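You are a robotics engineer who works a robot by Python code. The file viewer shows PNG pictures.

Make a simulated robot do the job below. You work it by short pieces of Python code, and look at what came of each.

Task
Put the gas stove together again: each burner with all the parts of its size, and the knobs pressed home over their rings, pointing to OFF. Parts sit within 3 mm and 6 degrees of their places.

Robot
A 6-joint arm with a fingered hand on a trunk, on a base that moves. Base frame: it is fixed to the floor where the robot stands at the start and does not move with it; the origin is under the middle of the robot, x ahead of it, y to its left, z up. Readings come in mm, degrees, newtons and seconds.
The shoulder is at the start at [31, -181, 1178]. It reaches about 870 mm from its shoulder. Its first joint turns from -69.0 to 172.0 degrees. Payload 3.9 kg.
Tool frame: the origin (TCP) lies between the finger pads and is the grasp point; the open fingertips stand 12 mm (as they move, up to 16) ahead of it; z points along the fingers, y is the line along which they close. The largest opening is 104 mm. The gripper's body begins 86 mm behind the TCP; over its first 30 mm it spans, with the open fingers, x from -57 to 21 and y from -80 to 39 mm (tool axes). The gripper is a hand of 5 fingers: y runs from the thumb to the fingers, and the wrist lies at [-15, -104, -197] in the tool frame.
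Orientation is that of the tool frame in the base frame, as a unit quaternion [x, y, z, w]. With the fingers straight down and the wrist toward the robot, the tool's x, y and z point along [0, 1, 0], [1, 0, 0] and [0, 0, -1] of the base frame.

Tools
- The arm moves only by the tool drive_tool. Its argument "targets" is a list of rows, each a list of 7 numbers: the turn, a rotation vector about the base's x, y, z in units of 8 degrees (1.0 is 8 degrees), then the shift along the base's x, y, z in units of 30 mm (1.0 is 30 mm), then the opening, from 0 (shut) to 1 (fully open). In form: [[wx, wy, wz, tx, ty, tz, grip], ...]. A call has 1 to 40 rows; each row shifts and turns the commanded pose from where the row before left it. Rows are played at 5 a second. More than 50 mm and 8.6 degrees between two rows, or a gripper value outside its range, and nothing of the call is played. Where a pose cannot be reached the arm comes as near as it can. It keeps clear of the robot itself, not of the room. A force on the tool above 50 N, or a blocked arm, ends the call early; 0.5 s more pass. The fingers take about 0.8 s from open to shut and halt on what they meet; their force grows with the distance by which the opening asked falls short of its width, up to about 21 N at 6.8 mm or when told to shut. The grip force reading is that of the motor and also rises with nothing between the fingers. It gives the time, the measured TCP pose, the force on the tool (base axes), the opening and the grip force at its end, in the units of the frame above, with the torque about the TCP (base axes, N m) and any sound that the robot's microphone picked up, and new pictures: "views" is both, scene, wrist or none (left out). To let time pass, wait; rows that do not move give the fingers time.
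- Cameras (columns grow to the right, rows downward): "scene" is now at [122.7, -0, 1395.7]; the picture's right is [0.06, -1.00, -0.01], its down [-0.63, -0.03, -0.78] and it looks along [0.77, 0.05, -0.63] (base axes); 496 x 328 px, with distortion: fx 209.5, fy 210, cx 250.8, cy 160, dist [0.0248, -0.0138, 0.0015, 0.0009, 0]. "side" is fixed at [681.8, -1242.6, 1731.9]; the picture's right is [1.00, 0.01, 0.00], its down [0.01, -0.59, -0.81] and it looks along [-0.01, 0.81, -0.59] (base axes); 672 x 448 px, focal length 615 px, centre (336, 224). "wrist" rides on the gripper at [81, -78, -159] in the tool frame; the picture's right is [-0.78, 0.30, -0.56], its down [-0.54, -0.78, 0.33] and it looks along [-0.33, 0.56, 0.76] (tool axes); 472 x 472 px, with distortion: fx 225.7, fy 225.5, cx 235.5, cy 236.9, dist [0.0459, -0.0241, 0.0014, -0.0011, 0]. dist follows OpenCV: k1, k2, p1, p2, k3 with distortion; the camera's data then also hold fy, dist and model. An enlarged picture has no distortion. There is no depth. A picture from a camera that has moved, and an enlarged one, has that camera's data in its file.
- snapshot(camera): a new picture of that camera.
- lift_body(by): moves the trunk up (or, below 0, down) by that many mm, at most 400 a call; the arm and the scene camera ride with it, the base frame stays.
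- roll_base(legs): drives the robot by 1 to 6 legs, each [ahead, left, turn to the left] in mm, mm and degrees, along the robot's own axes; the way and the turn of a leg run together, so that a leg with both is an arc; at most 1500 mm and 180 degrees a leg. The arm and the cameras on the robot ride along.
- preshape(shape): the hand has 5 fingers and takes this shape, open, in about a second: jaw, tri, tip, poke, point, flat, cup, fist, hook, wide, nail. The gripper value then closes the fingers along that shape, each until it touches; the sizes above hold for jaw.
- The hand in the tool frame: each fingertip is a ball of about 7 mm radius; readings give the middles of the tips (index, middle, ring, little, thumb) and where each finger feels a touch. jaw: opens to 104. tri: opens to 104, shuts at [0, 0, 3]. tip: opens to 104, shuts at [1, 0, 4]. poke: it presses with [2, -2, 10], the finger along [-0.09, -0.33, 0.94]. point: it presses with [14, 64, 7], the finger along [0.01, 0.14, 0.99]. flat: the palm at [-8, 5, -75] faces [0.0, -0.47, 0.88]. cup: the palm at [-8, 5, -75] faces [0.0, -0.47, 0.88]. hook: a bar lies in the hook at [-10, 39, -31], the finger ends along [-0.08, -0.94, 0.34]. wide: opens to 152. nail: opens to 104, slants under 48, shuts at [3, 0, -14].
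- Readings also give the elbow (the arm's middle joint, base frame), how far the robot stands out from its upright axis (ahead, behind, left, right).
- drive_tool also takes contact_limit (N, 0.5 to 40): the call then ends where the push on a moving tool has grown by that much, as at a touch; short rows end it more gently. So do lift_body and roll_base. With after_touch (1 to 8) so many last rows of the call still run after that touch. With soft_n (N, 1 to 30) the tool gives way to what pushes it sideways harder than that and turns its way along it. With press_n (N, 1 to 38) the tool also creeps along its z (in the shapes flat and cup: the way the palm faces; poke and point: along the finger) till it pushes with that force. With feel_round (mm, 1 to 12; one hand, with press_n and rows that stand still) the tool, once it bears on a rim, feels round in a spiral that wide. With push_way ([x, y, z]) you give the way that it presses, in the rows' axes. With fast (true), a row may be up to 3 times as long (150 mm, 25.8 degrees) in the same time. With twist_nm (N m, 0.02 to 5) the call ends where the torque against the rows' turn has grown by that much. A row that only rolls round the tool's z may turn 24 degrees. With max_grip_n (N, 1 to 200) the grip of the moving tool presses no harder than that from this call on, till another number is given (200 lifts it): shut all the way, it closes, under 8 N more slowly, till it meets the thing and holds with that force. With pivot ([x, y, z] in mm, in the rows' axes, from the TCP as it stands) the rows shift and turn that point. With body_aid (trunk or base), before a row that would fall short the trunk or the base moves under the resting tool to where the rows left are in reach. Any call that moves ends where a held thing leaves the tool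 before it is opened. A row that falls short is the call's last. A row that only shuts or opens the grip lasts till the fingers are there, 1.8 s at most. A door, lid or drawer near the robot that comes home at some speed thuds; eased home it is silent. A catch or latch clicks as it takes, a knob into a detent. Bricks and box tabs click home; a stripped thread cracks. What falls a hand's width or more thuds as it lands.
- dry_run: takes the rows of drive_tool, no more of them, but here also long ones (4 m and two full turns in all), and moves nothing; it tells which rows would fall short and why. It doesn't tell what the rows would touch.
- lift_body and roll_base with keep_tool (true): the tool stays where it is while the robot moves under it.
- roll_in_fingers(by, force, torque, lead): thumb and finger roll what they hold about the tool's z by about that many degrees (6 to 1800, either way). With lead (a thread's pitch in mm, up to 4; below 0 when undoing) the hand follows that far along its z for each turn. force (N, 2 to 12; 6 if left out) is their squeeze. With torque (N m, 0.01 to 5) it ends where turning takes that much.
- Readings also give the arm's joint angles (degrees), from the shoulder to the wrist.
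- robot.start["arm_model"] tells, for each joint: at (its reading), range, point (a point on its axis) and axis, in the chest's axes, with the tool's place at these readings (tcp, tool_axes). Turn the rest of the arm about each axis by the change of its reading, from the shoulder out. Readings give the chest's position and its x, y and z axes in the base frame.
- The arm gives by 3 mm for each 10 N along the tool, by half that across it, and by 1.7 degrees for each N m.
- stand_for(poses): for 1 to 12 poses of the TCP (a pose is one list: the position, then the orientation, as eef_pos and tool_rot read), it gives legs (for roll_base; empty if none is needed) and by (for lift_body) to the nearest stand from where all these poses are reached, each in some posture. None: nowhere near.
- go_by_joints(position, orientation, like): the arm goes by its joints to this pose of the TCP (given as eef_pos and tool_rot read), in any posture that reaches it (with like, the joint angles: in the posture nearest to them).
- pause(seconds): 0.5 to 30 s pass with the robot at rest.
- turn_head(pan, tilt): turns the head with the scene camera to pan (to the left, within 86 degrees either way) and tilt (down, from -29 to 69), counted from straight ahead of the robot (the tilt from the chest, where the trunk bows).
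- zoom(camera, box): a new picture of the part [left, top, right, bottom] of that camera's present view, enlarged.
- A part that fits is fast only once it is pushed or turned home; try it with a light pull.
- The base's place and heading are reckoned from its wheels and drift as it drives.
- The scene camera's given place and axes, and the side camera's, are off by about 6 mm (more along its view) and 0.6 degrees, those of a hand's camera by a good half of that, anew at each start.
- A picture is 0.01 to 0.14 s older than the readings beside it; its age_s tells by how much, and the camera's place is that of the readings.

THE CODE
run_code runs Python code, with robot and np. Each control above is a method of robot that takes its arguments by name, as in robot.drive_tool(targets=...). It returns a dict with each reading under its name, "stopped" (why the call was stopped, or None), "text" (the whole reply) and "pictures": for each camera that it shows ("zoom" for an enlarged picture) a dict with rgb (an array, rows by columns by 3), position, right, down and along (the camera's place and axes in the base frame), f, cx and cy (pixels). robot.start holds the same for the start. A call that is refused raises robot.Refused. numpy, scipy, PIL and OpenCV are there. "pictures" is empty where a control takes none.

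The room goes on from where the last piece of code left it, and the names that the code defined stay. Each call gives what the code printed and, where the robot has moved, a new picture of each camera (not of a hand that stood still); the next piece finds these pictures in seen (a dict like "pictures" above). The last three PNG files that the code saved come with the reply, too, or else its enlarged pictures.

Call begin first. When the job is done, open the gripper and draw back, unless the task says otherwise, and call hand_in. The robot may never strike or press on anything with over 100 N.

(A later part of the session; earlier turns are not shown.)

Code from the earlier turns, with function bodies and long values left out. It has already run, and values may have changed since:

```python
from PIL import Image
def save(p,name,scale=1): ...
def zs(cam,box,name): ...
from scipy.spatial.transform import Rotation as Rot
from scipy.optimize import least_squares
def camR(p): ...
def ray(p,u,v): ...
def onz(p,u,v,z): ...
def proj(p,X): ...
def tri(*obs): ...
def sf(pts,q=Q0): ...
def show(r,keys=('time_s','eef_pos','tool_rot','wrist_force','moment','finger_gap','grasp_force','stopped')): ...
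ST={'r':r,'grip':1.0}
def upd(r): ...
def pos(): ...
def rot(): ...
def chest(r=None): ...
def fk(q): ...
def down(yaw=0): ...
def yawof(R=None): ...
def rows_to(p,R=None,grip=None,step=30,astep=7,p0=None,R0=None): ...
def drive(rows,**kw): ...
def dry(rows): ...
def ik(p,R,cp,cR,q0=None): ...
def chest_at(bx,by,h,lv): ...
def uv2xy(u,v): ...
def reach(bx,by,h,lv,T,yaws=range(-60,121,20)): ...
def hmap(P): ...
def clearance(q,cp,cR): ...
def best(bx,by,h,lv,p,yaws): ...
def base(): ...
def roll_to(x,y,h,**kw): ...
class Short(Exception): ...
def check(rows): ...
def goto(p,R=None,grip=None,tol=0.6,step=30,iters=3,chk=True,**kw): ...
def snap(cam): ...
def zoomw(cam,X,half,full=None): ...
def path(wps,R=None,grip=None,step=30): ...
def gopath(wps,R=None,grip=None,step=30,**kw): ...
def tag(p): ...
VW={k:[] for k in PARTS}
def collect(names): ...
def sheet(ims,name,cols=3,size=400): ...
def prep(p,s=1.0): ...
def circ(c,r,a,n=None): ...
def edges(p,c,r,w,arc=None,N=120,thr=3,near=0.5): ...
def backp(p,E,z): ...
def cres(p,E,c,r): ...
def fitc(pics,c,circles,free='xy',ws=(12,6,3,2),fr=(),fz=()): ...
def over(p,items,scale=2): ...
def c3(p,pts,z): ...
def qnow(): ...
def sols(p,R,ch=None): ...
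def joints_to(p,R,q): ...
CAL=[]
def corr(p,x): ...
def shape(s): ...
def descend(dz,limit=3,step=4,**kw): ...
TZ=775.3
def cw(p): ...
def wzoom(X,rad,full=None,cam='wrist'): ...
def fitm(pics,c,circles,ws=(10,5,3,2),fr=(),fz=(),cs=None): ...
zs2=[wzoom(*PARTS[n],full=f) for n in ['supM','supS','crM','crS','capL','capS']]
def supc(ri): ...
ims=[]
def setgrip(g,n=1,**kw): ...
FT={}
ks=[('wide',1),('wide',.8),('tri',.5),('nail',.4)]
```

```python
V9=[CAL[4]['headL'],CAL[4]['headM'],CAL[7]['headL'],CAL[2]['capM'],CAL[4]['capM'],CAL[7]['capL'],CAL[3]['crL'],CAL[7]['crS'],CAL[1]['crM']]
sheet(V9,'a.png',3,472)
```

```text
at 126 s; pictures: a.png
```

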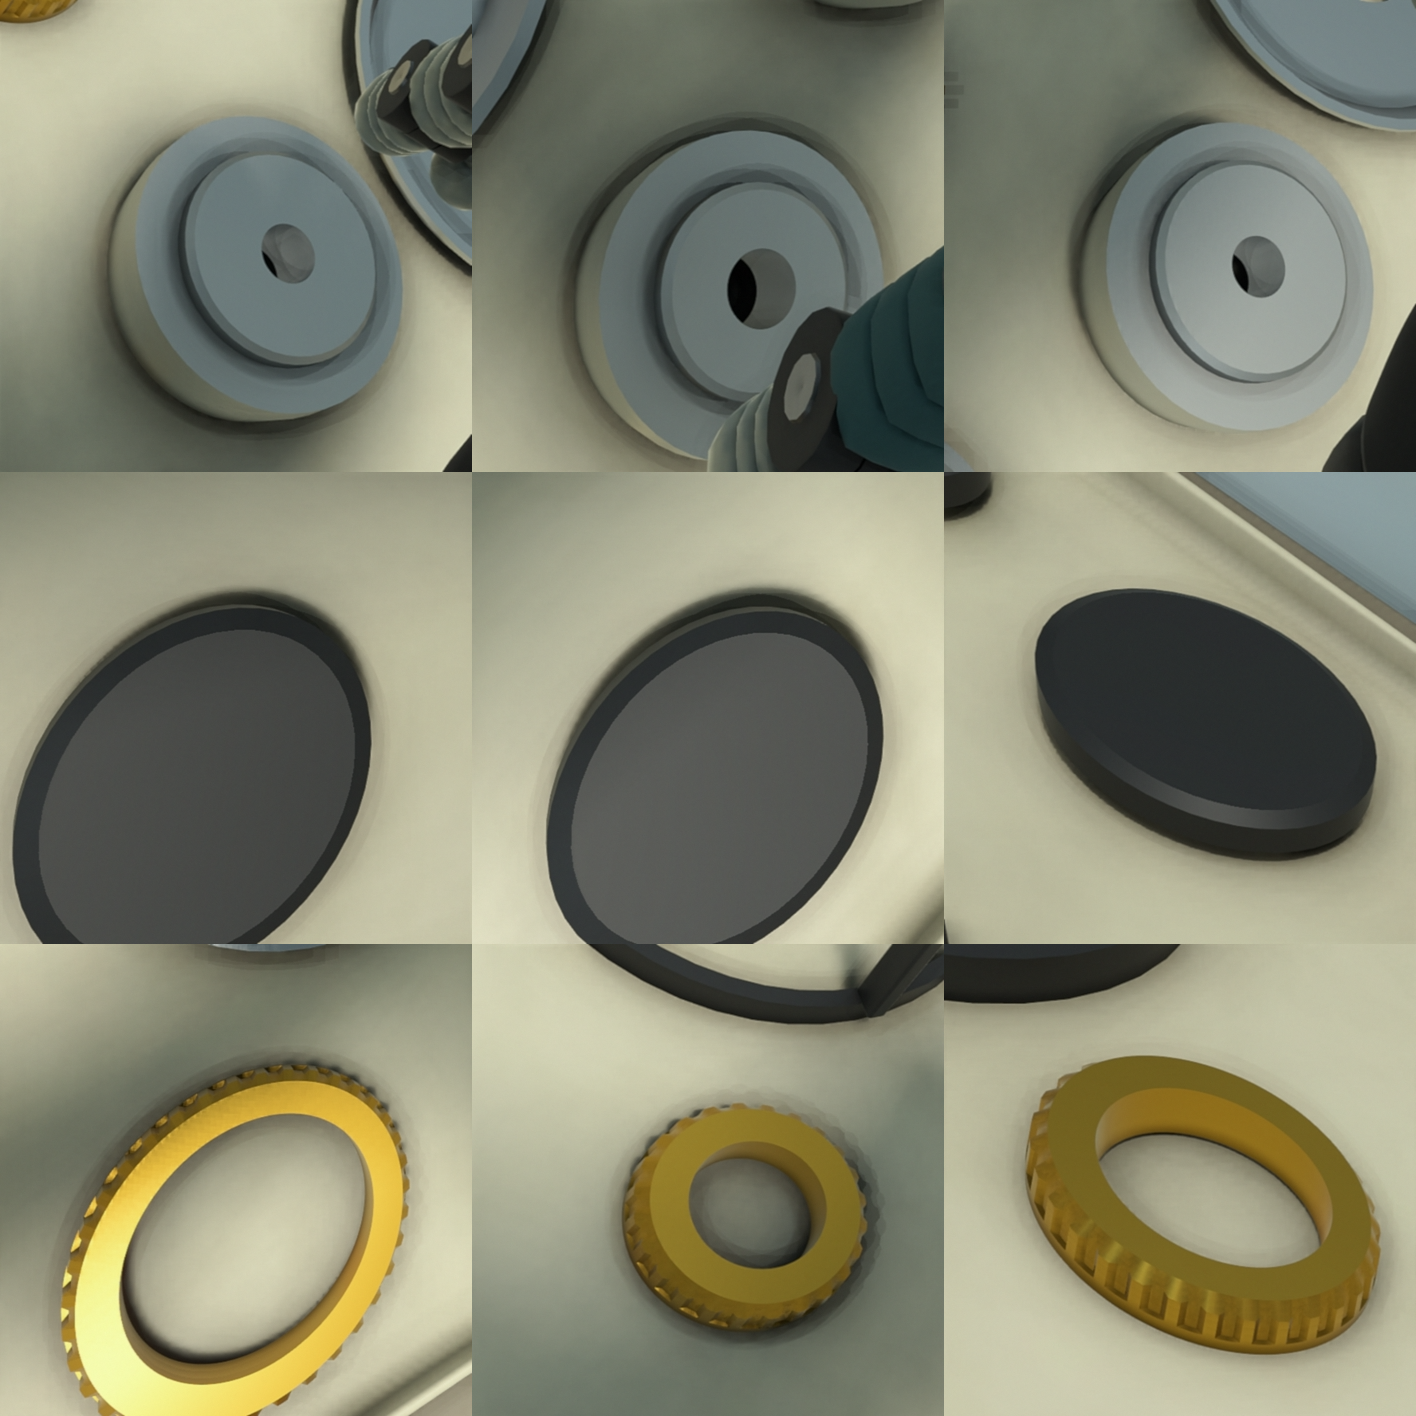

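```python
def hs(p,pts,zs):
    for z in zs: c,r=c3(p,pts,TZ+z); print('   z',z,c[:2],round(r,2))
p=V9[0]; print('headL shoulder'); hs(p,[(135,235),(250,116),(403,290),(290,413)],[16,20,24]); print('spigot'); hs(p,[(195,245),(268,154),(376,272),(300,357)],[20,24,28]); print('bottom'); hs(p,[(110,270),(128,335),(160,377),(250,421),(125,205)],[0])
p=V9[2]; o=np.array([944,0]); print('headL shoulder'); hs(p,np.array([(1107,265),(1228,122),(1373,290),(1252,430)])-o,[16,20,24]); print('spigot'); hs(p,np.array([(1165,265),(1252,163),(1346,275),(1262,373)])-o,[20,24,28])
p=V9[8]; o=np.array([944,944]); print('crM top in'); hs(p,np.array([(1095,1140),(1170,1088),(1333,1220),(1260,1268)])-o,[8,10,12]); print('top out'); hs(p,np.array([(1048,1125),(1150,1055),(1372,1230),(1270,1302)])-o,[8,10,12]); print('bottom'); hs(p,np.array([(1026,1180),(1100,1295),(1260,1354),(1365,1305)])-o,[0])
p=V9[7]; o=np.array([472,944]); print('crS top in'); hs(p,np.array([(689,1200),(755,1141),(826,1208),(760,1269)])-o,[10]); print('top out'); hs(p,np.array([(650,1195),(752,1107),(860,1208),(760,1305)])-o,[10]); print('bottom'); hs(p,np.array([(621,1220),(660,1297),(745,1331),(815,1310)])-o,[0])
p=V9[6]; o=np.array([0,944]); print('crL top in'); hs(p,np.array([(120,1300),(290,1113),(374,1200),(205,1384)])-o,[10]); print('top out'); hs(p,np.array([(75,1320),(290,1080),(403,1200),(170,1135)])-o,[10])
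p=V9[3]; o=np.array([0,472]); print('capM top'); hs(p,np.array([(39,840),(245,629),(355,740),(280,895)])-o,[10,12,14]); print('outer'); hs(p,np.array([(12,845),(245,608),(371,740),(270,925)])-o,[8,10,12])
p=V9[4]; o=np.array([472,472]); print('capM top'); hs(p,np.array([(571,835),(765,632),(868,740),(780,915)])-o,[10,12,14])
p=V9[5]; o=np.array([944,472]); print('capL top'); hs(p,np.array([(1050,660),(1135,591),(1366,745),(1270,810)])-o,[10,12,14]);print('edge');hs(p,np.array([(1035,665),(1150,795),(1275,830),(1376,760)])-o,[8,10,12]);print('lower edge');hs(p,np.array([(1040,710),(1150,822),(1270,855),(1368,805)])-o,[2,3,4,5])
```

```text
headL shoulder
   z 16 [ 874.5  -417.96] 35.31
   z 20 [ 871.57 -417.81] 34.74
   z 24 [ 868.64 -417.65] 34.17
spigot
   z 20 [ 875.36 -418.08] 23.94
   z 24 [ 872.37 -417.92] 23.55
   z 28 [ 869.37 -417.77] 23.16
bottom
   z 0 [ 874.08 -418.05] 33.33
headL shoulder
   z 16 [ 872.85 -420.12] 35.36
   z 20 [ 871.02 -418.32] 34.83
   z 24 [ 869.19 -416.51] 34.31
spigot
   z 20 [ 873.47 -420.53] 24.05
   z 24 [ 871.61 -418.69] 23.69
   z 28 [ 869.74 -416.85] 23.32
crM top in
   z 8 [ 824.7  -225.25] 20.13
   z 10 [ 823.04 -226.38] 19.96
   z 12 [ 821.39 -227.51] 19.78
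top out
   z 8 [ 824.71 -225.33] 27.48
   z 10 [ 823.06 -226.46] 27.23
   z 12 [ 821.4  -227.59] 26.99
bottom
   z 0 [ 821.27 -227.46] 29.61
crS top in
   z 10 [ 868.24 -319.57] 13.85
top out
   z 10 [ 868.3  -319.55] 21.33
bottom
   z 0 [ 868.28 -319.42] 24.44
crL top in
   z 10 [ 593.19 -477.6 ] 25.8
top out
   z 10 [ 593.21 -477.7 ] 33.09
capM top
   z 10 [ 689.92 -474.71] 20.97
   z 12 [ 689.66 -474.31] 20.78
   z 14 [ 689.4  -473.91] 20.6
outer
   z 8 [ 689.88 -474.86] 23.99
   z 10 [ 689.62 -474.47] 23.78
   z 12 [ 689.36 -474.07] 23.57
capM top
   z 10 [ 691.03 -475.78] 21.47
   z 12 [ 691.03 -475.26] 21.3
   z 14 [ 691.04 -474.73] 21.13
capL top
   z 10 [ 993.82 -146.27] 27.69
   z 12 [ 992.04 -147.38] 27.48
   z 14 [ 990.27 -148.49] 27.28
edge
   z 8 [ 993.4  -146.42] 30.23
   z 10 [ 991.64 -147.53] 30.01
   z 12 [ 989.88 -148.63] 29.79
lower edge
   z 2 [ 991.95 -147.23] 30.0
   z 3 [ 991.1  -147.76] 29.9
   z 4 [ 990.24 -148.3 ] 29.79
   z 5 [ 989.39 -148.84] 29.68
at 126 s; pictures: none, as the robot has not moved
```

```python
r=goto([740,-360,900],down(0))
ims=[]
for g in [1,.95,.9,.85,.8,.75]:
    r=setgrip(g,3); ims.append(robot.zoom(camera='side',box=[315,262,435,342])['pictures']['zoom'])
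S=Image.new('RGB',(1344,1344))
for i,p in enumerate(ims): S.paste(Image.fromarray(p['rgb']),((i%2)*672,(i//2)*448))
S.save('a.png'); r=setgrip(1)
```

```text
at 137 s; pictures: scene, wrist, side, a.png
```

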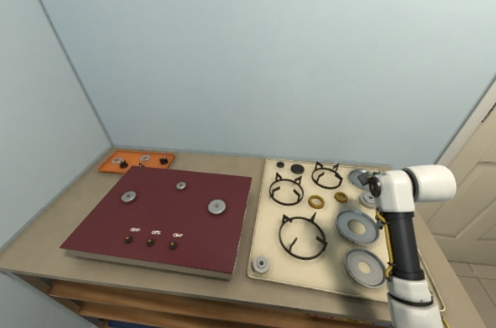

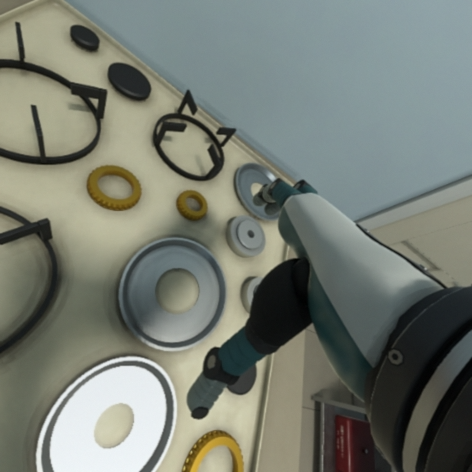

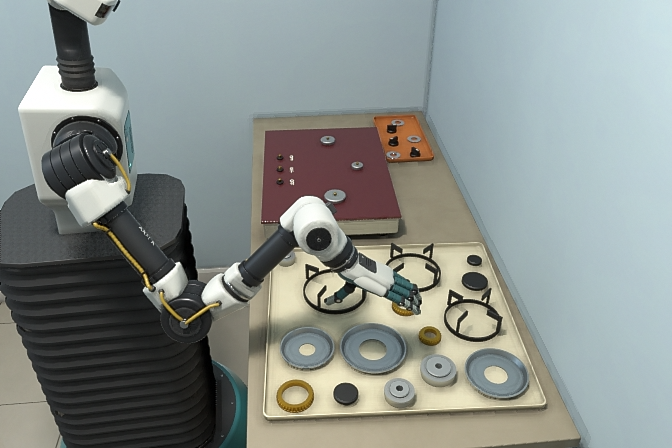

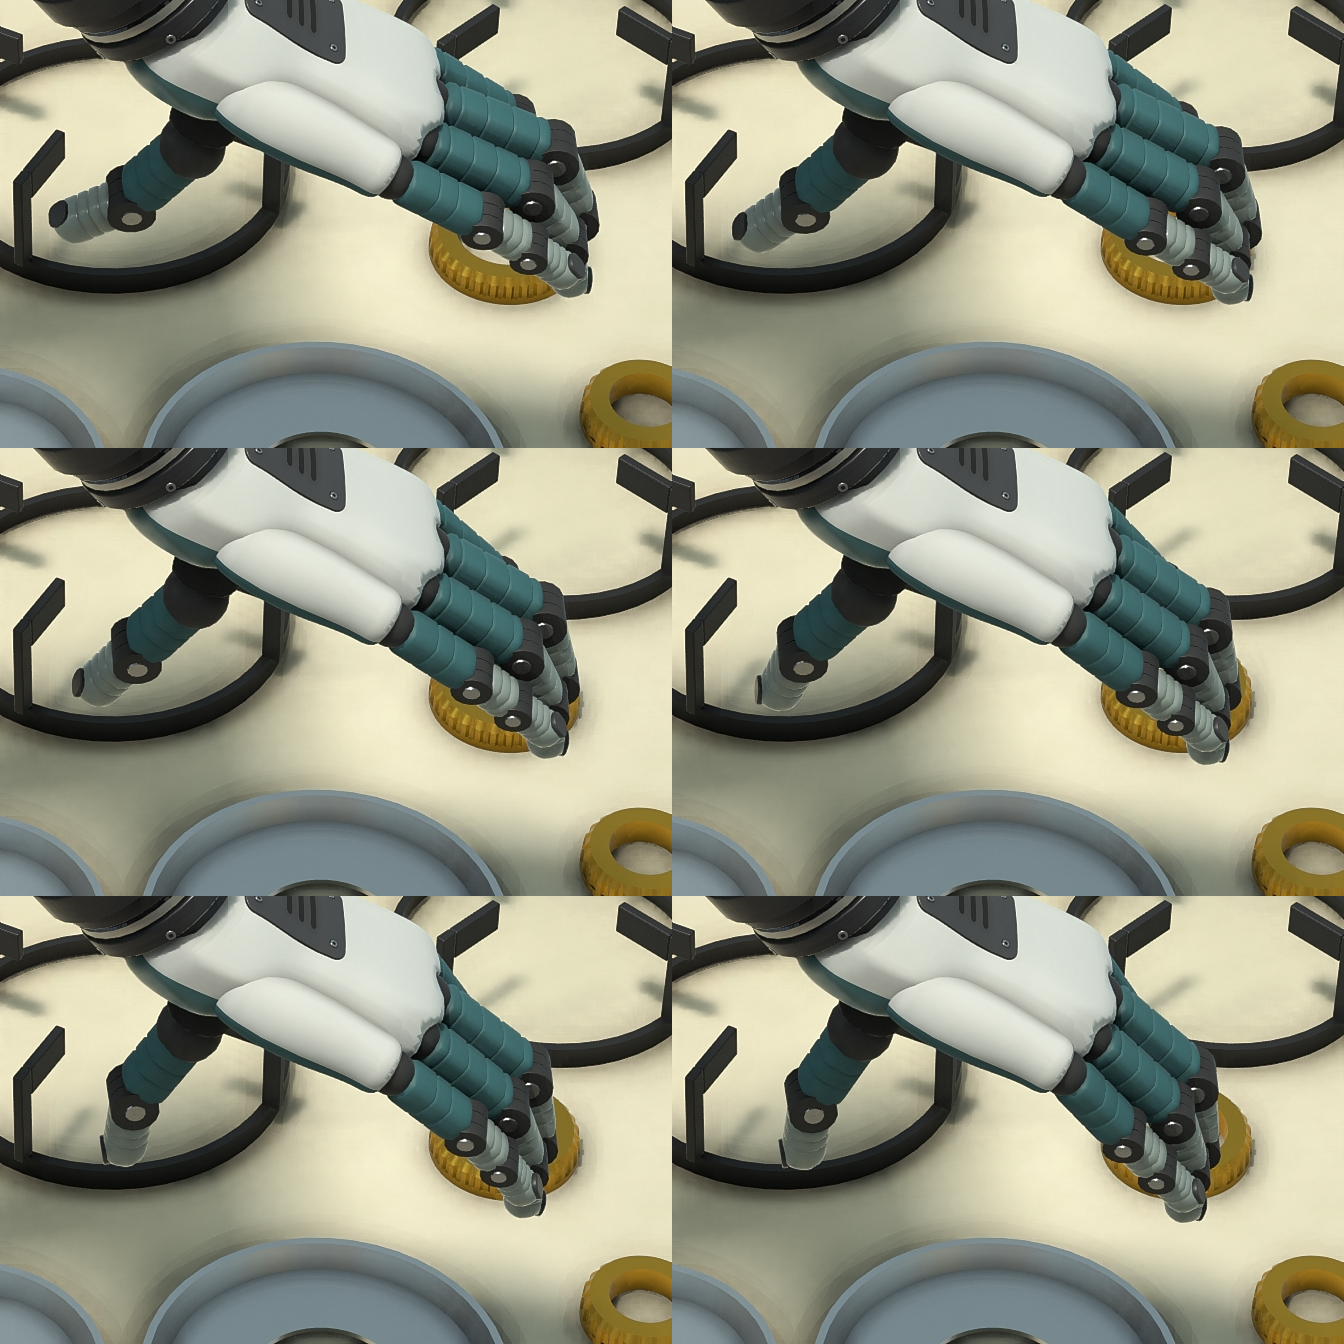

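```python
RAD={'L':0,'M':-6,'S':-12}
def model(n):
    d=RAD[n[-1]]; k=n[:-1]
    if k=='pan': return [[28.85+d,1.7],[68+d*0.92,9.9],[59.5+d*0.92,1.7,(90,270)]]
    if k=='head': return [[35.3+d,17],[24+d,21],[6,21]]
    if k=='cr': return [[25.8+d,11],[33.1+d,11],[36+d,0,(-60,60)]]
    if k=='cap': return [[27.5+d,12],[30+d,10],[30+d,3,(-50,50)]]
def meas(n,c,circles=None,ws=(14,8,4,2),free='xy',rad=None,cam='wrist',**kw):
    C=circles or model(n); rad=rad or max(k[0] for k in C)+4
    z=wzoom(np.array(c)+[0,0,max(k[1] for k in C)/2],rad,cam=cam)
    cc,CC,qq=fitc([z],c,C,free=free,ws=ws,**kw)
    return cc,qq,over(z,[(cc,CC)]),z,CC
def tcp_for(c,yaw,off,z):
    R=down(yaw); d=R.apply([off[0],off[1],0]); return np.array([c[0]-d[0],c[1]-d[1],z])
c=np.array([746.1,-356.3,TZ]); yaw=40
r=goto(tcp_for(c,yaw,(-4,1),820),down(yaw))
c,qq,im1,_,_=meas('panL',c); print(c,qq)
r=goto(tcp_for(c,yaw,(-4,1),790),down(yaw))
c,qq,im2,_,_=meas('panL',c); print(c,qq)
r=goto(tcp_for(c,yaw,(-4,1),783),down(yaw)); show(r)
r=descend(pos()[2]-776.5,2,2); show(r); print(r['fingertips'])
sheet([im1,im2],'a.png',2,700)
```

```text
[ 746.07 -356.46  775.3 ] (0.18, 203, 218)
[ 745.55 -356.77  775.3 ] (0.24, 193, 215)
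{'time_s': 142.7, 'eef_pos': [742.0, -354.5, 783.3], 'tool_rot': [0.422, 0.907, -0.001, -0.001], 'wrist_force': [-0.4, -0.2, 0.0], 'moment': [0.0, 0.0, 0.01], 'finger_gap': 151.8, 'grasp_force': 0.0, 'stopped': None}
{'time_s': 143.9, 'eef_pos': [742.2, -353.0, 776.1], 'tool_rot': [0.422, 0.907, -0.001, -0.003], 'wrist_force': [0.7, -0.5, -0.6], 'moment': [0.0, 0.0, 0.04], 'finger_gap': 151.8, 'grasp_force': 0.2, 'stopped': None}
[[6.2, 81.4, -14.0], [-11.6, 82.8, -12.0], [-27.7, 83.3, -16.6], [-46.0, 78.2, -38.1], [0.1, -83.6, -14.7]]
at 144 s; pictures: scene, wrist, side, a.png
```

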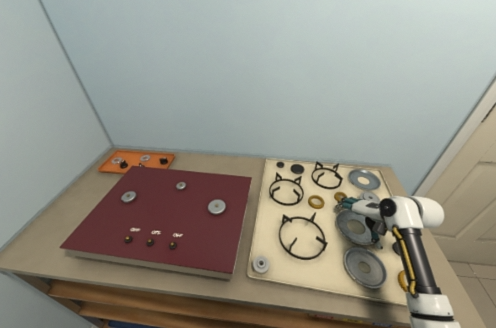

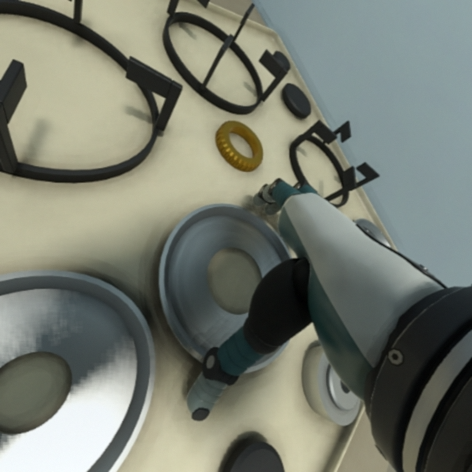

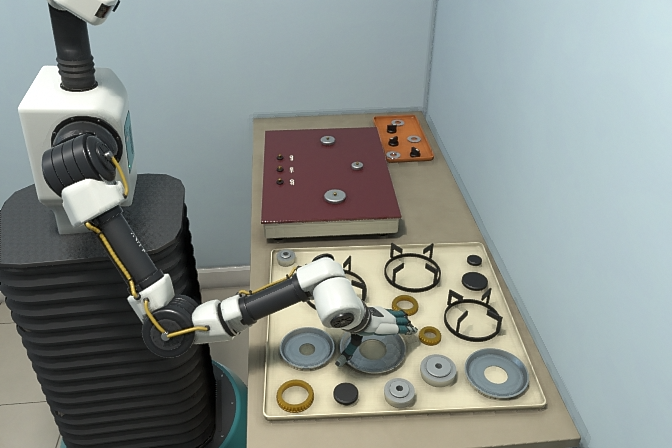

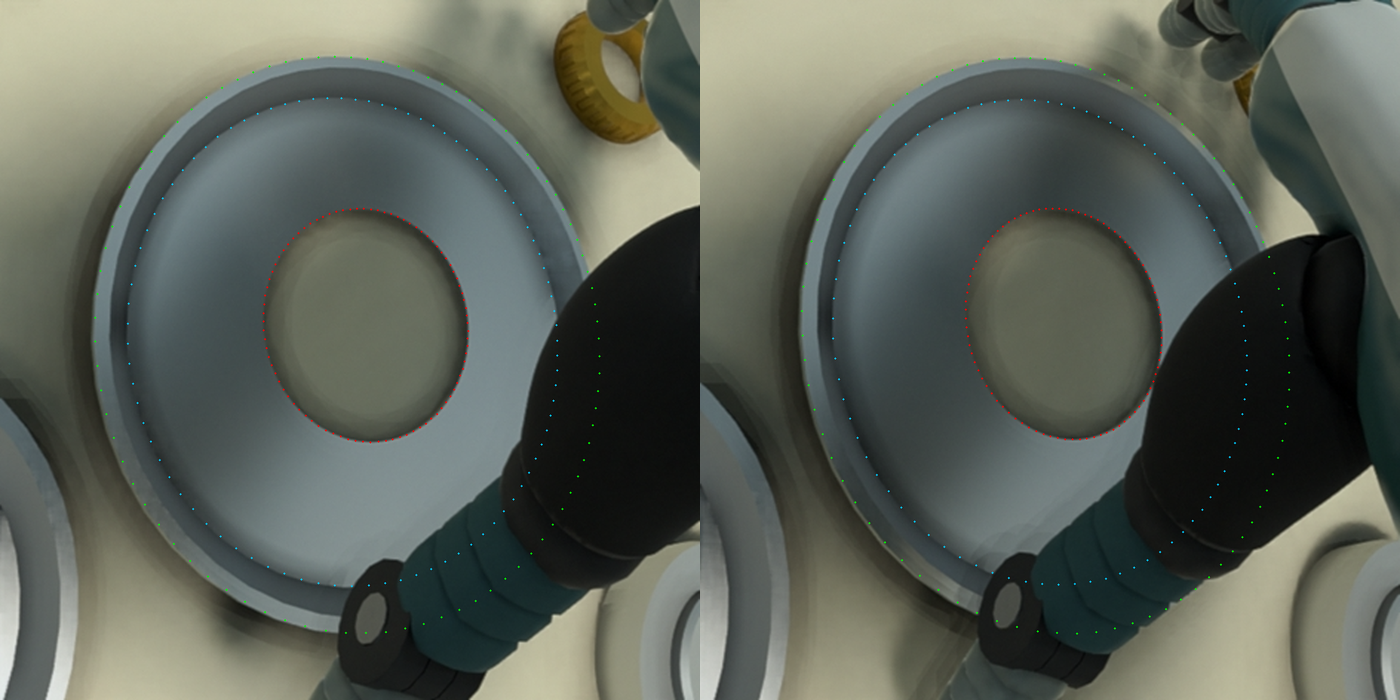

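```python
r=drive([[0,0,0,0,0,0,g] for g in (.96,.93,.90,.87,.84,.82,.82,.82)],max_grip_n=10); print(r['text'])
c2,qq,im1,_,_=meas('panL',c); print(c2,qq)
s1=robot.zoom(camera='side',box=[318,305,438,385])['pictures']['zoom']
sheet([im1,s1],'a.png',2,700)
```

```text
time_s: 147.3
eef_pos: [741.5, -352.5, 777.5]
tool_rot: [0.421, 0.907, 0.0, -0.002]
wrist_force: [-0.7, -0.5, 2.3]
mean force: [-0.09, 0.19, 0.58]
moment: [0.06, -0.06, 0.09]
finger_gap: 130.7
grasp_force: 10.3
shape: wide
fingertips: [[6.2, 73.2, -5.4], [-11.6, 73.6, -6.1], [-27.7, 70.2, -6.5], [-44.3, 63.9, -25.6], [1.1, -72.2, -5.7]]
touch: [[4.7, 68.0, -7.5], [-11.0, 68.5, -5.9], [-25.8, 64.7, -6.8], -, [0.6, -66.2, -6.7]]
joint angles: [25.3, 26.0, 0.0, 92.3, 44.0, -79.8, -27.6]
elbow: [367.8, -413.0, 903.8]
joints allow a turn about the tool's z of: [180.0, -80.0]
trunk travel left (down, up): [-279.0, 178.0]
robot x, y, heading: [148.6, -116.8, 9.4]
stands out: [633.0, 292.0, 284.0, 440.0]
chest position: [143.6, -122.2, 1173.9]
chest axes: [[0.9824, 0.1659, -0.0855], [-0.1663, 0.9861, 0.0028], [0.0848, 0.0115, 0.9963]]
head pan, tilt: [3.6, 34.5]
[ 745.8  -355.88  775.3 ] (0.32, 174, 189)
at 147 s; pictures: scene, wrist, side, a.png
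```

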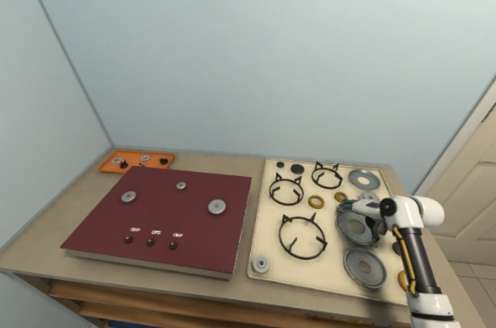

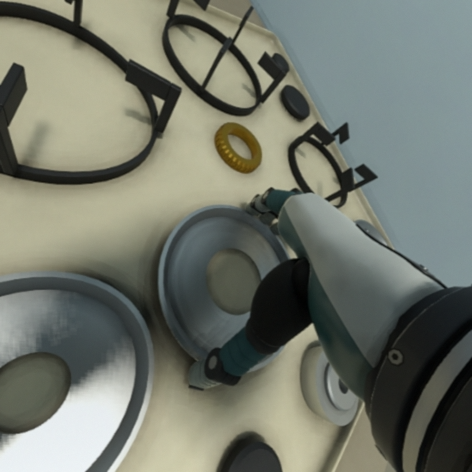

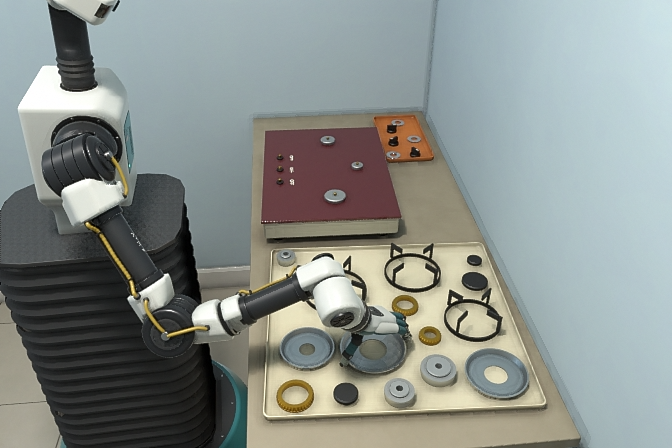

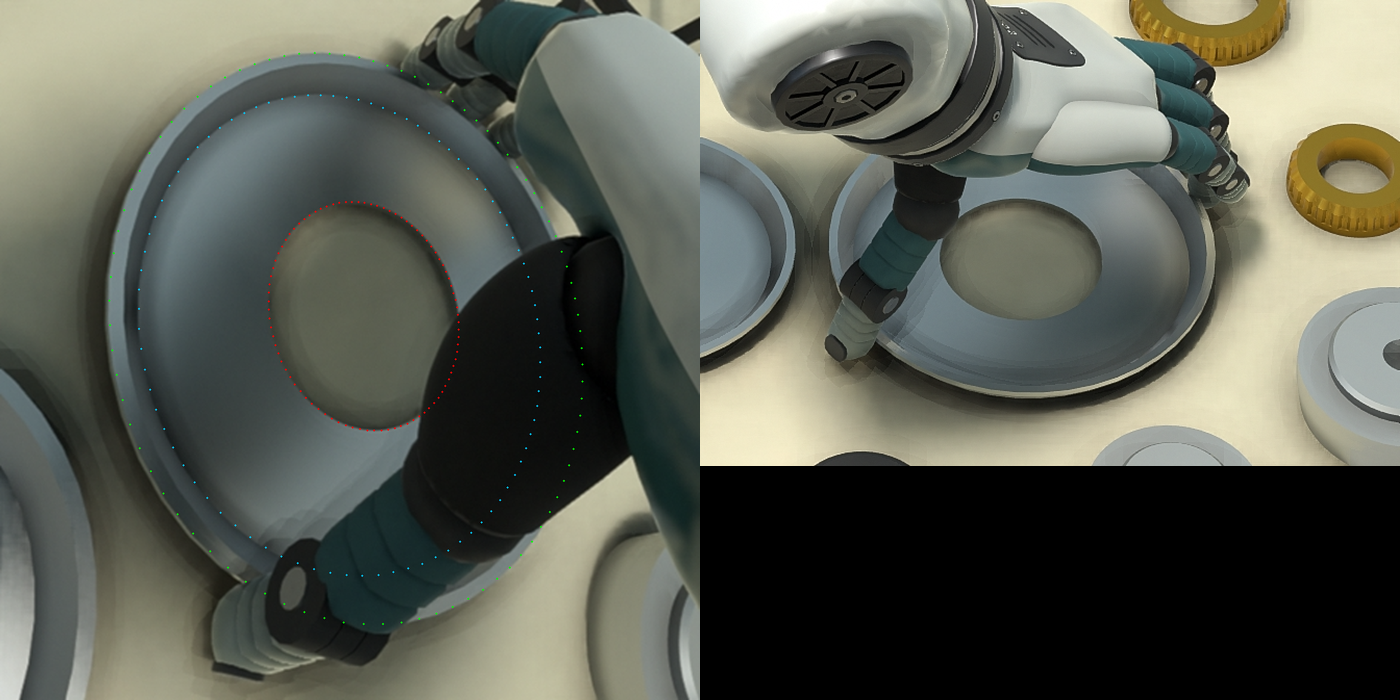

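```python
def tilted(p,c,t):
    """the camera as seen from a frame in which the part (origin c, tilt t deg about x,y) is level at the origin"""
    Rt=Rot.from_rotvec(np.radians([t[0],t[1],0])).as_matrix(); q=dict(p); prep(p); q['_g']=p['_g']
    q['position']=Rt.T@(np.array(p['position'])-c); R=camR(p)@Rt; q['right'],q['down'],q['along']=R; return q
def fit5(pics,c,circles,t=(0,0),ws=(14,8,4,2),zs=50,ts=20):
    C=[list(k)+[None]*(3-len(k)) for k in circles]; x=np.r_[c,t].astype(float); x0=x.copy()
    for w in ws:
        Es=[(p,k,edges(tilted(p,x[:3],x[3:]),np.array([0,0,k[1]]),k[0],w,k[2])) for p in pics for k in C]; Es=[e for e in Es if len(e[2])]
        def f(x): return np.concatenate([cres(tilted(p,x[:3],x[3:]),E,np.array([0,0,k[1]]),k[0]) for p,k,E in Es])
        fs=max(.5,w/5)
        def g(x):
            r=f(x); r=np.sign(r)*fs*np.sqrt(np.log1p((r/fs)**2)); return np.r_[r,(x[2]-x0[2])/zs*3,(x[3:]-x0[3:])/ts*3]
        x=least_squares(g,x,max_nfev=30).x
    r=f(x); return x,(round(float(np.median(abs(r))),2),int((abs(r)<1).sum()),len(r))
def over5(p,x,circles): return over(tilted(p,x[:3],x[3:]),[(np.zeros(3),circles)])
HOLD={}
def held_guess(): return pos()+rot().apply(HOLD['off'])
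def inhand(n,c=None,circles=None,ws=(10,6,3,2),**kw):
    c=held_guess() if c is None else np.array(c,float); C=circles or model(n)
    z=wzoom(c+[0,0,max(k[1] for k in C)/2],max(k[0] for k in C)+4)
    x,qq=fit5([z],c,C,ws=ws,**kw); off=rot().inv().apply(x[:3]-pos())
    print(n,'in hand: at',x[:3],'tilt',x[3:],'tool off',off,qq); return x,off,over5(z,x,C)
x,off,im0=inhand('panL',c2); HOLD['off']=off
r=drive([[0,0,0,0,0,5/30,ST['grip']]]*3+[[0,0,0,0,0,0,ST['grip']]]*3); show(r); print(r.get('touch'),r.get('mean force'))
x,off,im1=inhand('panL')
r=upd(robot.pause(seconds=5)); show(r); print(r.get('touch'))
x,off,im2=inhand('panL'); HOLD['off']=off
s1=robot.zoom(camera='side',box=[318,300,438,380])['pictures']['zoom']
sheet([im2,s1],'a.png',2,700)
```

```text
panL in hand: at [ 745.81 -355.85  775.41] tilt [-0.34 -0.49] tool off [-5.35  1.13  2.06] (0.22, 189, 199)
STOPPED: stopped in row 5: the held thing left the tool; the commanded pose is now the measured one
{'time_s': 148.7, 'eef_pos': [742.8, -354.7, 789.9], 'tool_rot': [0.422, 0.907, -0.001, -0.002], 'wrist_force': [-0.3, -0.8, 0.2], 'moment': [0.03, 0.01, -0.04], 'finger_gap': 121.5, 'grasp_force': 9.8, 'stopped': 'stopped in row 5: the held thing left the tool; the commanded pose is now the measured one'}
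None [-0.84, -0.31, 0.41]
panL in hand: at [ 748.17 -358.94  783.68] tilt [ 0.35 -2.4 ] tool off [-6.72  1.4   6.2 ] (0.53, 56, 74)
{'time_s': 153.7, 'eef_pos': [742.8, -354.6, 789.8], 'tool_rot': [0.422, 0.907, -0.001, -0.002], 'wrist_force': [0.1, 1.1, -0.4], 'moment': [0.02, -0.01, -0.01], 'finger_gap': 123.5, 'grasp_force': 0.0, 'stopped': None}
None
panL in hand: at [ 745.78 -358.45  787.14] tilt [ 1.95 -0.08] tool off [-4.87 -0.19  2.64] (0.63, 48, 65)
at 154 s; pictures: scene, wrist, side, a.png
```

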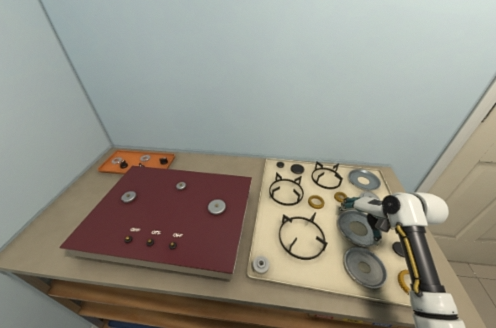

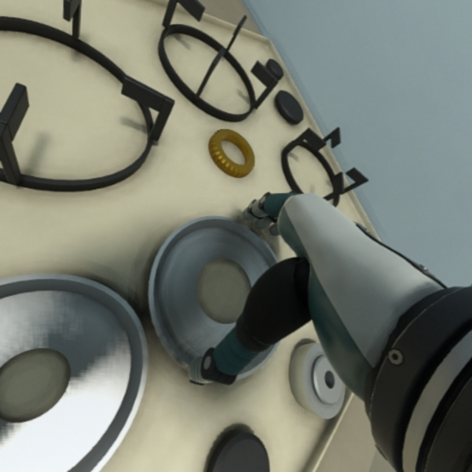

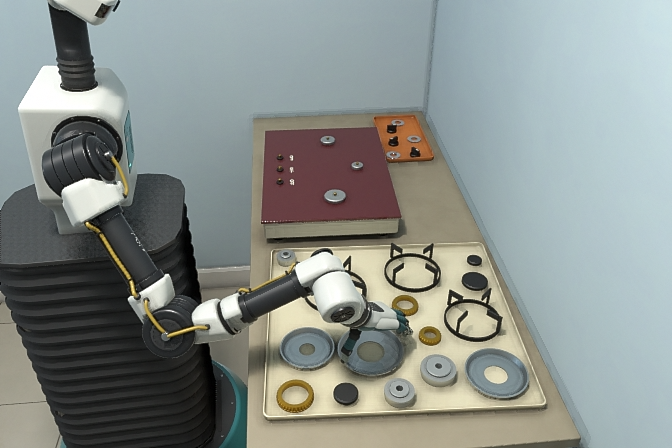

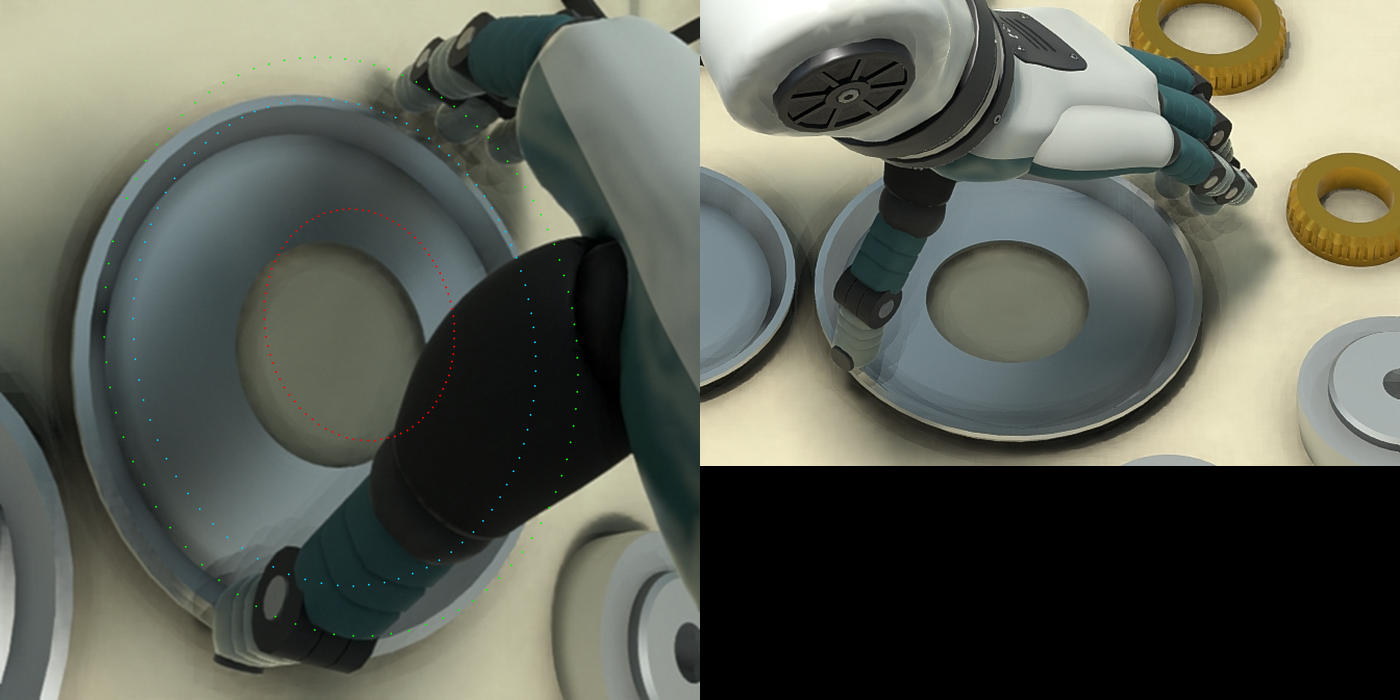

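```python
r=goto(pos()+[0,0,12],rot()); r=setgrip(1,2)
c,qq,im1,_,_=meas('panL',[741,-360,TZ],ws=(25,14,8,4,2)); print(c,qq)
def downt(yaw,tx=0,ty=0): return down(yaw)*Rot.from_euler('xy',[tx,ty],degrees=True)
R=downt(40,2.5); print(R.apply([0,77,-9]),R.apply([0,-68.5,-3]))
def tcp_R(c,R,off): return np.array(c)-R.apply(off)
p=tcp_R(c,R,[-4,5.5,2]); print(p)
r=goto(p+[0,0,12],R); c,qq,im1,_,_=meas('panL',c); print(c,qq)
p=tcp_R(c,R,[-4,5.5,2]); r=goto(p+[0,0,6],R); 
r=setgrip(.97,2)
r=descend(12,2,1.5); show(r); print(r['fingertips'],r.get('touch'))
def tipsw():
    return pos()+rot().apply(np.array(ST['r']['fingertips']))
print(tipsw()[:,2]-TZ)
```

```text
[ 741.37 -363.47  775.3 ] (0.21, 200, 215)
[59.23 49.7   5.63] [-52.32 -43.9    5.99]
[ 734.65 -363.89  777.54]
[ 741.41 -361.38  775.3 ] (0.48, 138, 157)
{'time_s': 165.0, 'eef_pos': [733.8, -362.2, 772.7], 'tool_rot': [0.424, 0.906, -0.02, -0.009], 'wrist_force': [0.7, 1.2, -0.3], 'moment': [0.04, 0.03, -0.05], 'finger_gap': 148.5, 'grasp_force': 0.0, 'stopped': "stopped in row 8: the force on the tool changed by as much as was asked; the commanded pose now lies on the row's line, as far along as the tool got"}
[[6.2, 80.2, -11.9], [-10.8, 81.1, -11.3], [-27.0, 82.0, -15.1], [-44.9, 75.2, -34.7], [0.2, -80.6, -13.8]] None
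[ 5.77  5.14  8.91 28.8  14.72]
at 165 s; pictures: scene, wrist, side, 382_zoom.png, 389_zoom.png
```

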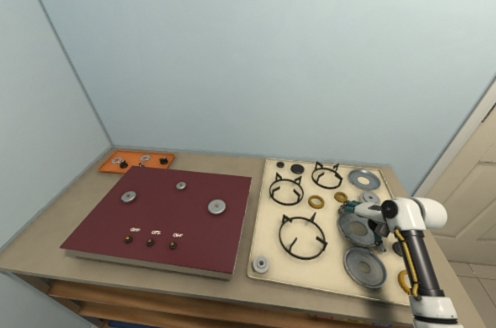

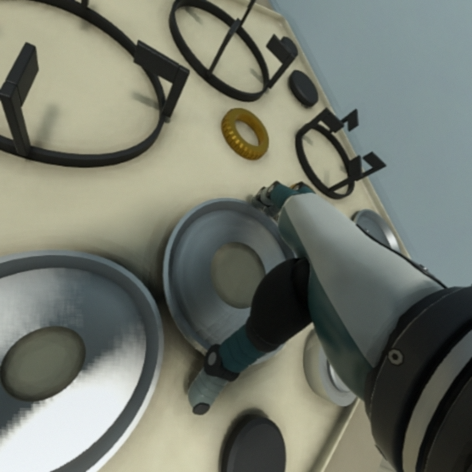

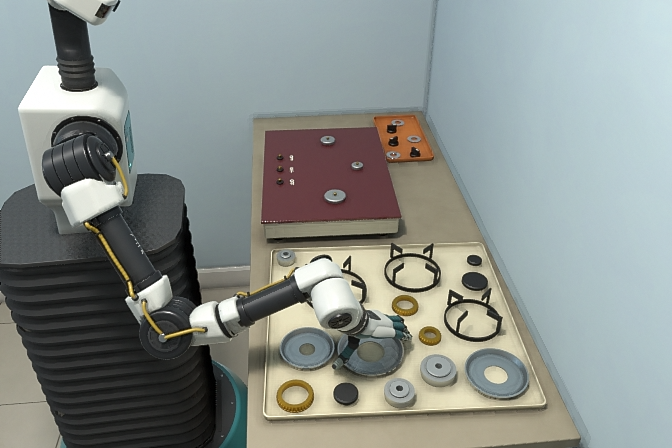

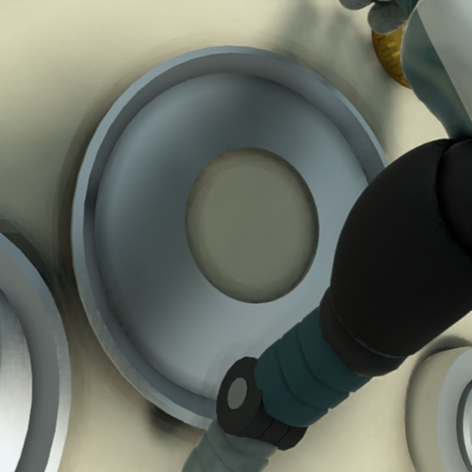

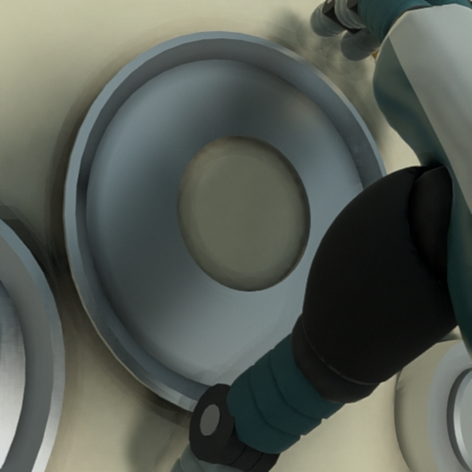

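```python
def tips(r=None):
    r=r or ST['r']; print('gap',r['finger_gap'],'F',r['grasp_force'],'tips',r['fingertips'],'\n   touch',r.get('touch'),'z',round(r['eef_pos'][2],1),'f',r['wrist_force'])
x,off,im0=inhand('panL',c)
for g in (.92,.87,.82):
    r=setgrip(g,3,max_grip_n=5); tips()
x,off,im1=inhand('panL',x[:3]); print(tipsw()[:,2]-TZ)
s1=robot.zoom(camera='side',box=[313,305,433,385])['pictures']['zoom']
sheet([im1,s1],'a.png',2,700)
```

```text
panL in hand: at [ 740.4  -362.8   775.67] tilt [-0.34 -0.4 ] tool off [-4.69  4.55 -3.17] (0.24, 182, 192)
gap 144.0 F 4.9 tips [[6.4, 74.6, -8.3], [-11.2, 78.8, -9.4], [-27.4, 75.0, -8.6], [-43.9, 71.7, -30.2], [-0.6, -76.2, -8.6]] 
   touch [[4.8, 72.4, -5.5], [-8.5, 83.1, -3.1], None, None, None] z 775.3 f [0.5, 0.1, 2.3]
gap 144.0 F 4.7 tips [[6.4, 74.6, -8.3], [-11.2, 78.8, -9.4], [-27.0, 73.7, -8.0], [-43.7, 69.7, -28.0], [-0.6, -76.2, -8.6]] 
   touch [[4.5, 72.0, -6.2], [-8.7, 83.2, -1.8], [-28.7, 74.7, -2.4], None, None] z 775.3 f [0.8, 0.8, 2.1]
gap 144.0 F 5.0 tips [[6.4, 74.6, -8.3], [-11.2, 78.8, -9.4], [-27.0, 73.7, -8.0], [-43.7, 69.7, -28.0], [-0.6, -76.2, -8.6]] 
   touch [[5.2, 72.0, -5.7], [-9.1, 82.0, -1.6], [-28.9, 75.2, -1.7], None, None] z 775.3 f [1.7, 0.6, 2.2]
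panL in hand: at [ 742.33 -364.1   771.17] tilt [-2.5   1.18] tool off [-6.93  5.47  3.94] (0.51, 84, 105)
[ 5.54  6.52  5.33 25.5  11.39]
at 168 s; pictures: scene, wrist, side, a.png
```

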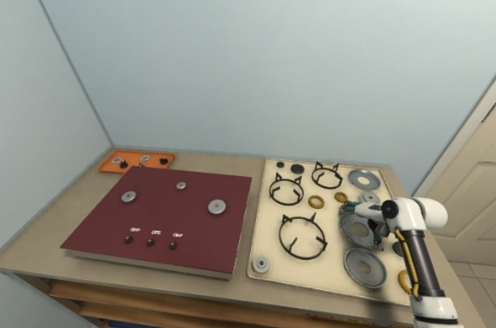

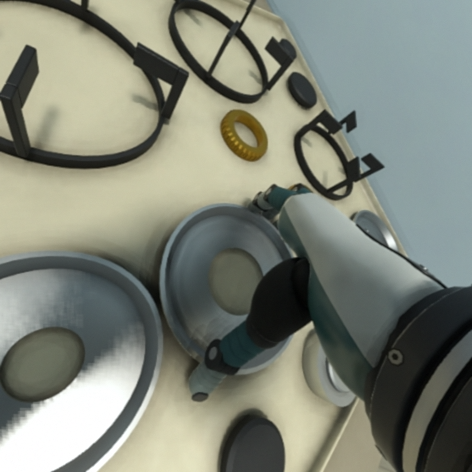

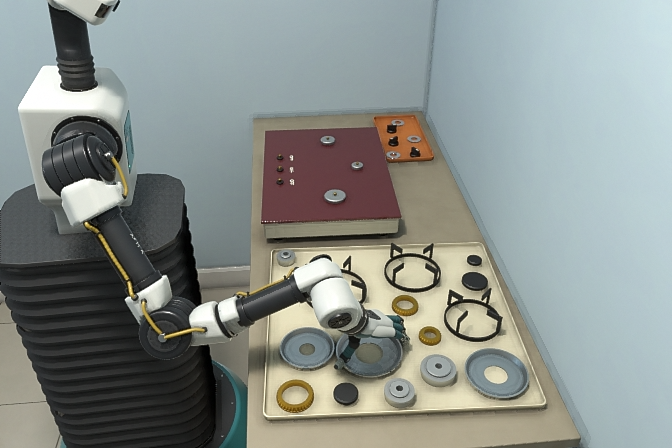

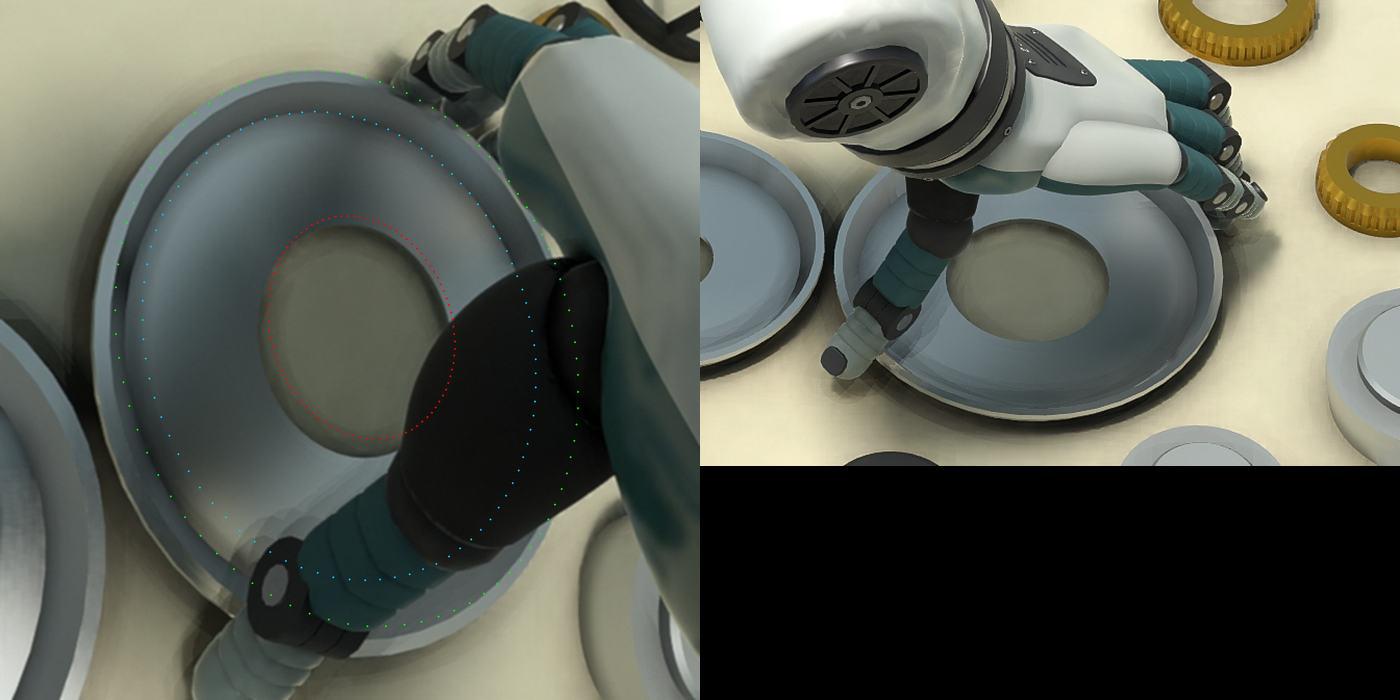

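```python
r=setgrip(1,2,max_grip_n=200); r=goto(pos()+[0,0,15],down(40))
c,qq,im1,_,_=meas('panL',[739,-365,TZ],ws=(25,14,8,4,2)); print(c,qq)
R=downt(40,-0.7); p=tcp_R(c,R,[-5,0,0.5]); r=goto(p+[0,0,4],R); r=goto(p,R,iters=1); show(r)
r=drive([[0,0,0,0,0,0,g] for g in (.95,.90,.86,.82,.78,.74,.74,.74)]); tips(); print(tipsw()[:,2]-TZ)
x,off,im1=inhand('panL',c); HOLD['off']=off
s1=robot.zoom(camera='side',box=[313,305,433,385])['pictures']['zoom']
sheet([im1,s1],'a.png',2,700)
```

```text
[ 738.36 -366.61  775.3 ] (0.4, 169, 200)
{'time_s': 173.9, 'eef_pos': [734.0, -361.8, 776.0], 'tool_rot': [0.419, 0.908, 0.004, 0.006], 'wrist_force': [-0.4, 1.1, 0.1], 'moment': [0.05, 0.0, -0.01], 'finger_gap': 152.0, 'grasp_force': 0.1, 'stopped': None}
STOPPED: stopped in row 2: the held thing left the tool; the commanded pose is now the measured one
gap 140.0 F 20.8 tips [[6.2, 75.3, -9.1], [-11.6, 77.5, -8.7], [-26.5, 76.3, -10.4], [-44.5, 72.0, -30.2], [0.9, -75.0, -7.4]] 
   touch [[4.2, 69.8, -7.5], None, None, None, [-0.9, -64.6, -9.7]] z 776.0 f [0.3, 0.3, -0.1]
[10.63 10.35 12.13 31.98  7.23]
panL in hand: at [ 739.44 -365.05  774.  ] tilt [-0.22 -0.26] tool off [-5.99  1.9   2.05] (0.24, 190, 202)
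at 176 s; pictures: scene, wrist, side, a.png
```

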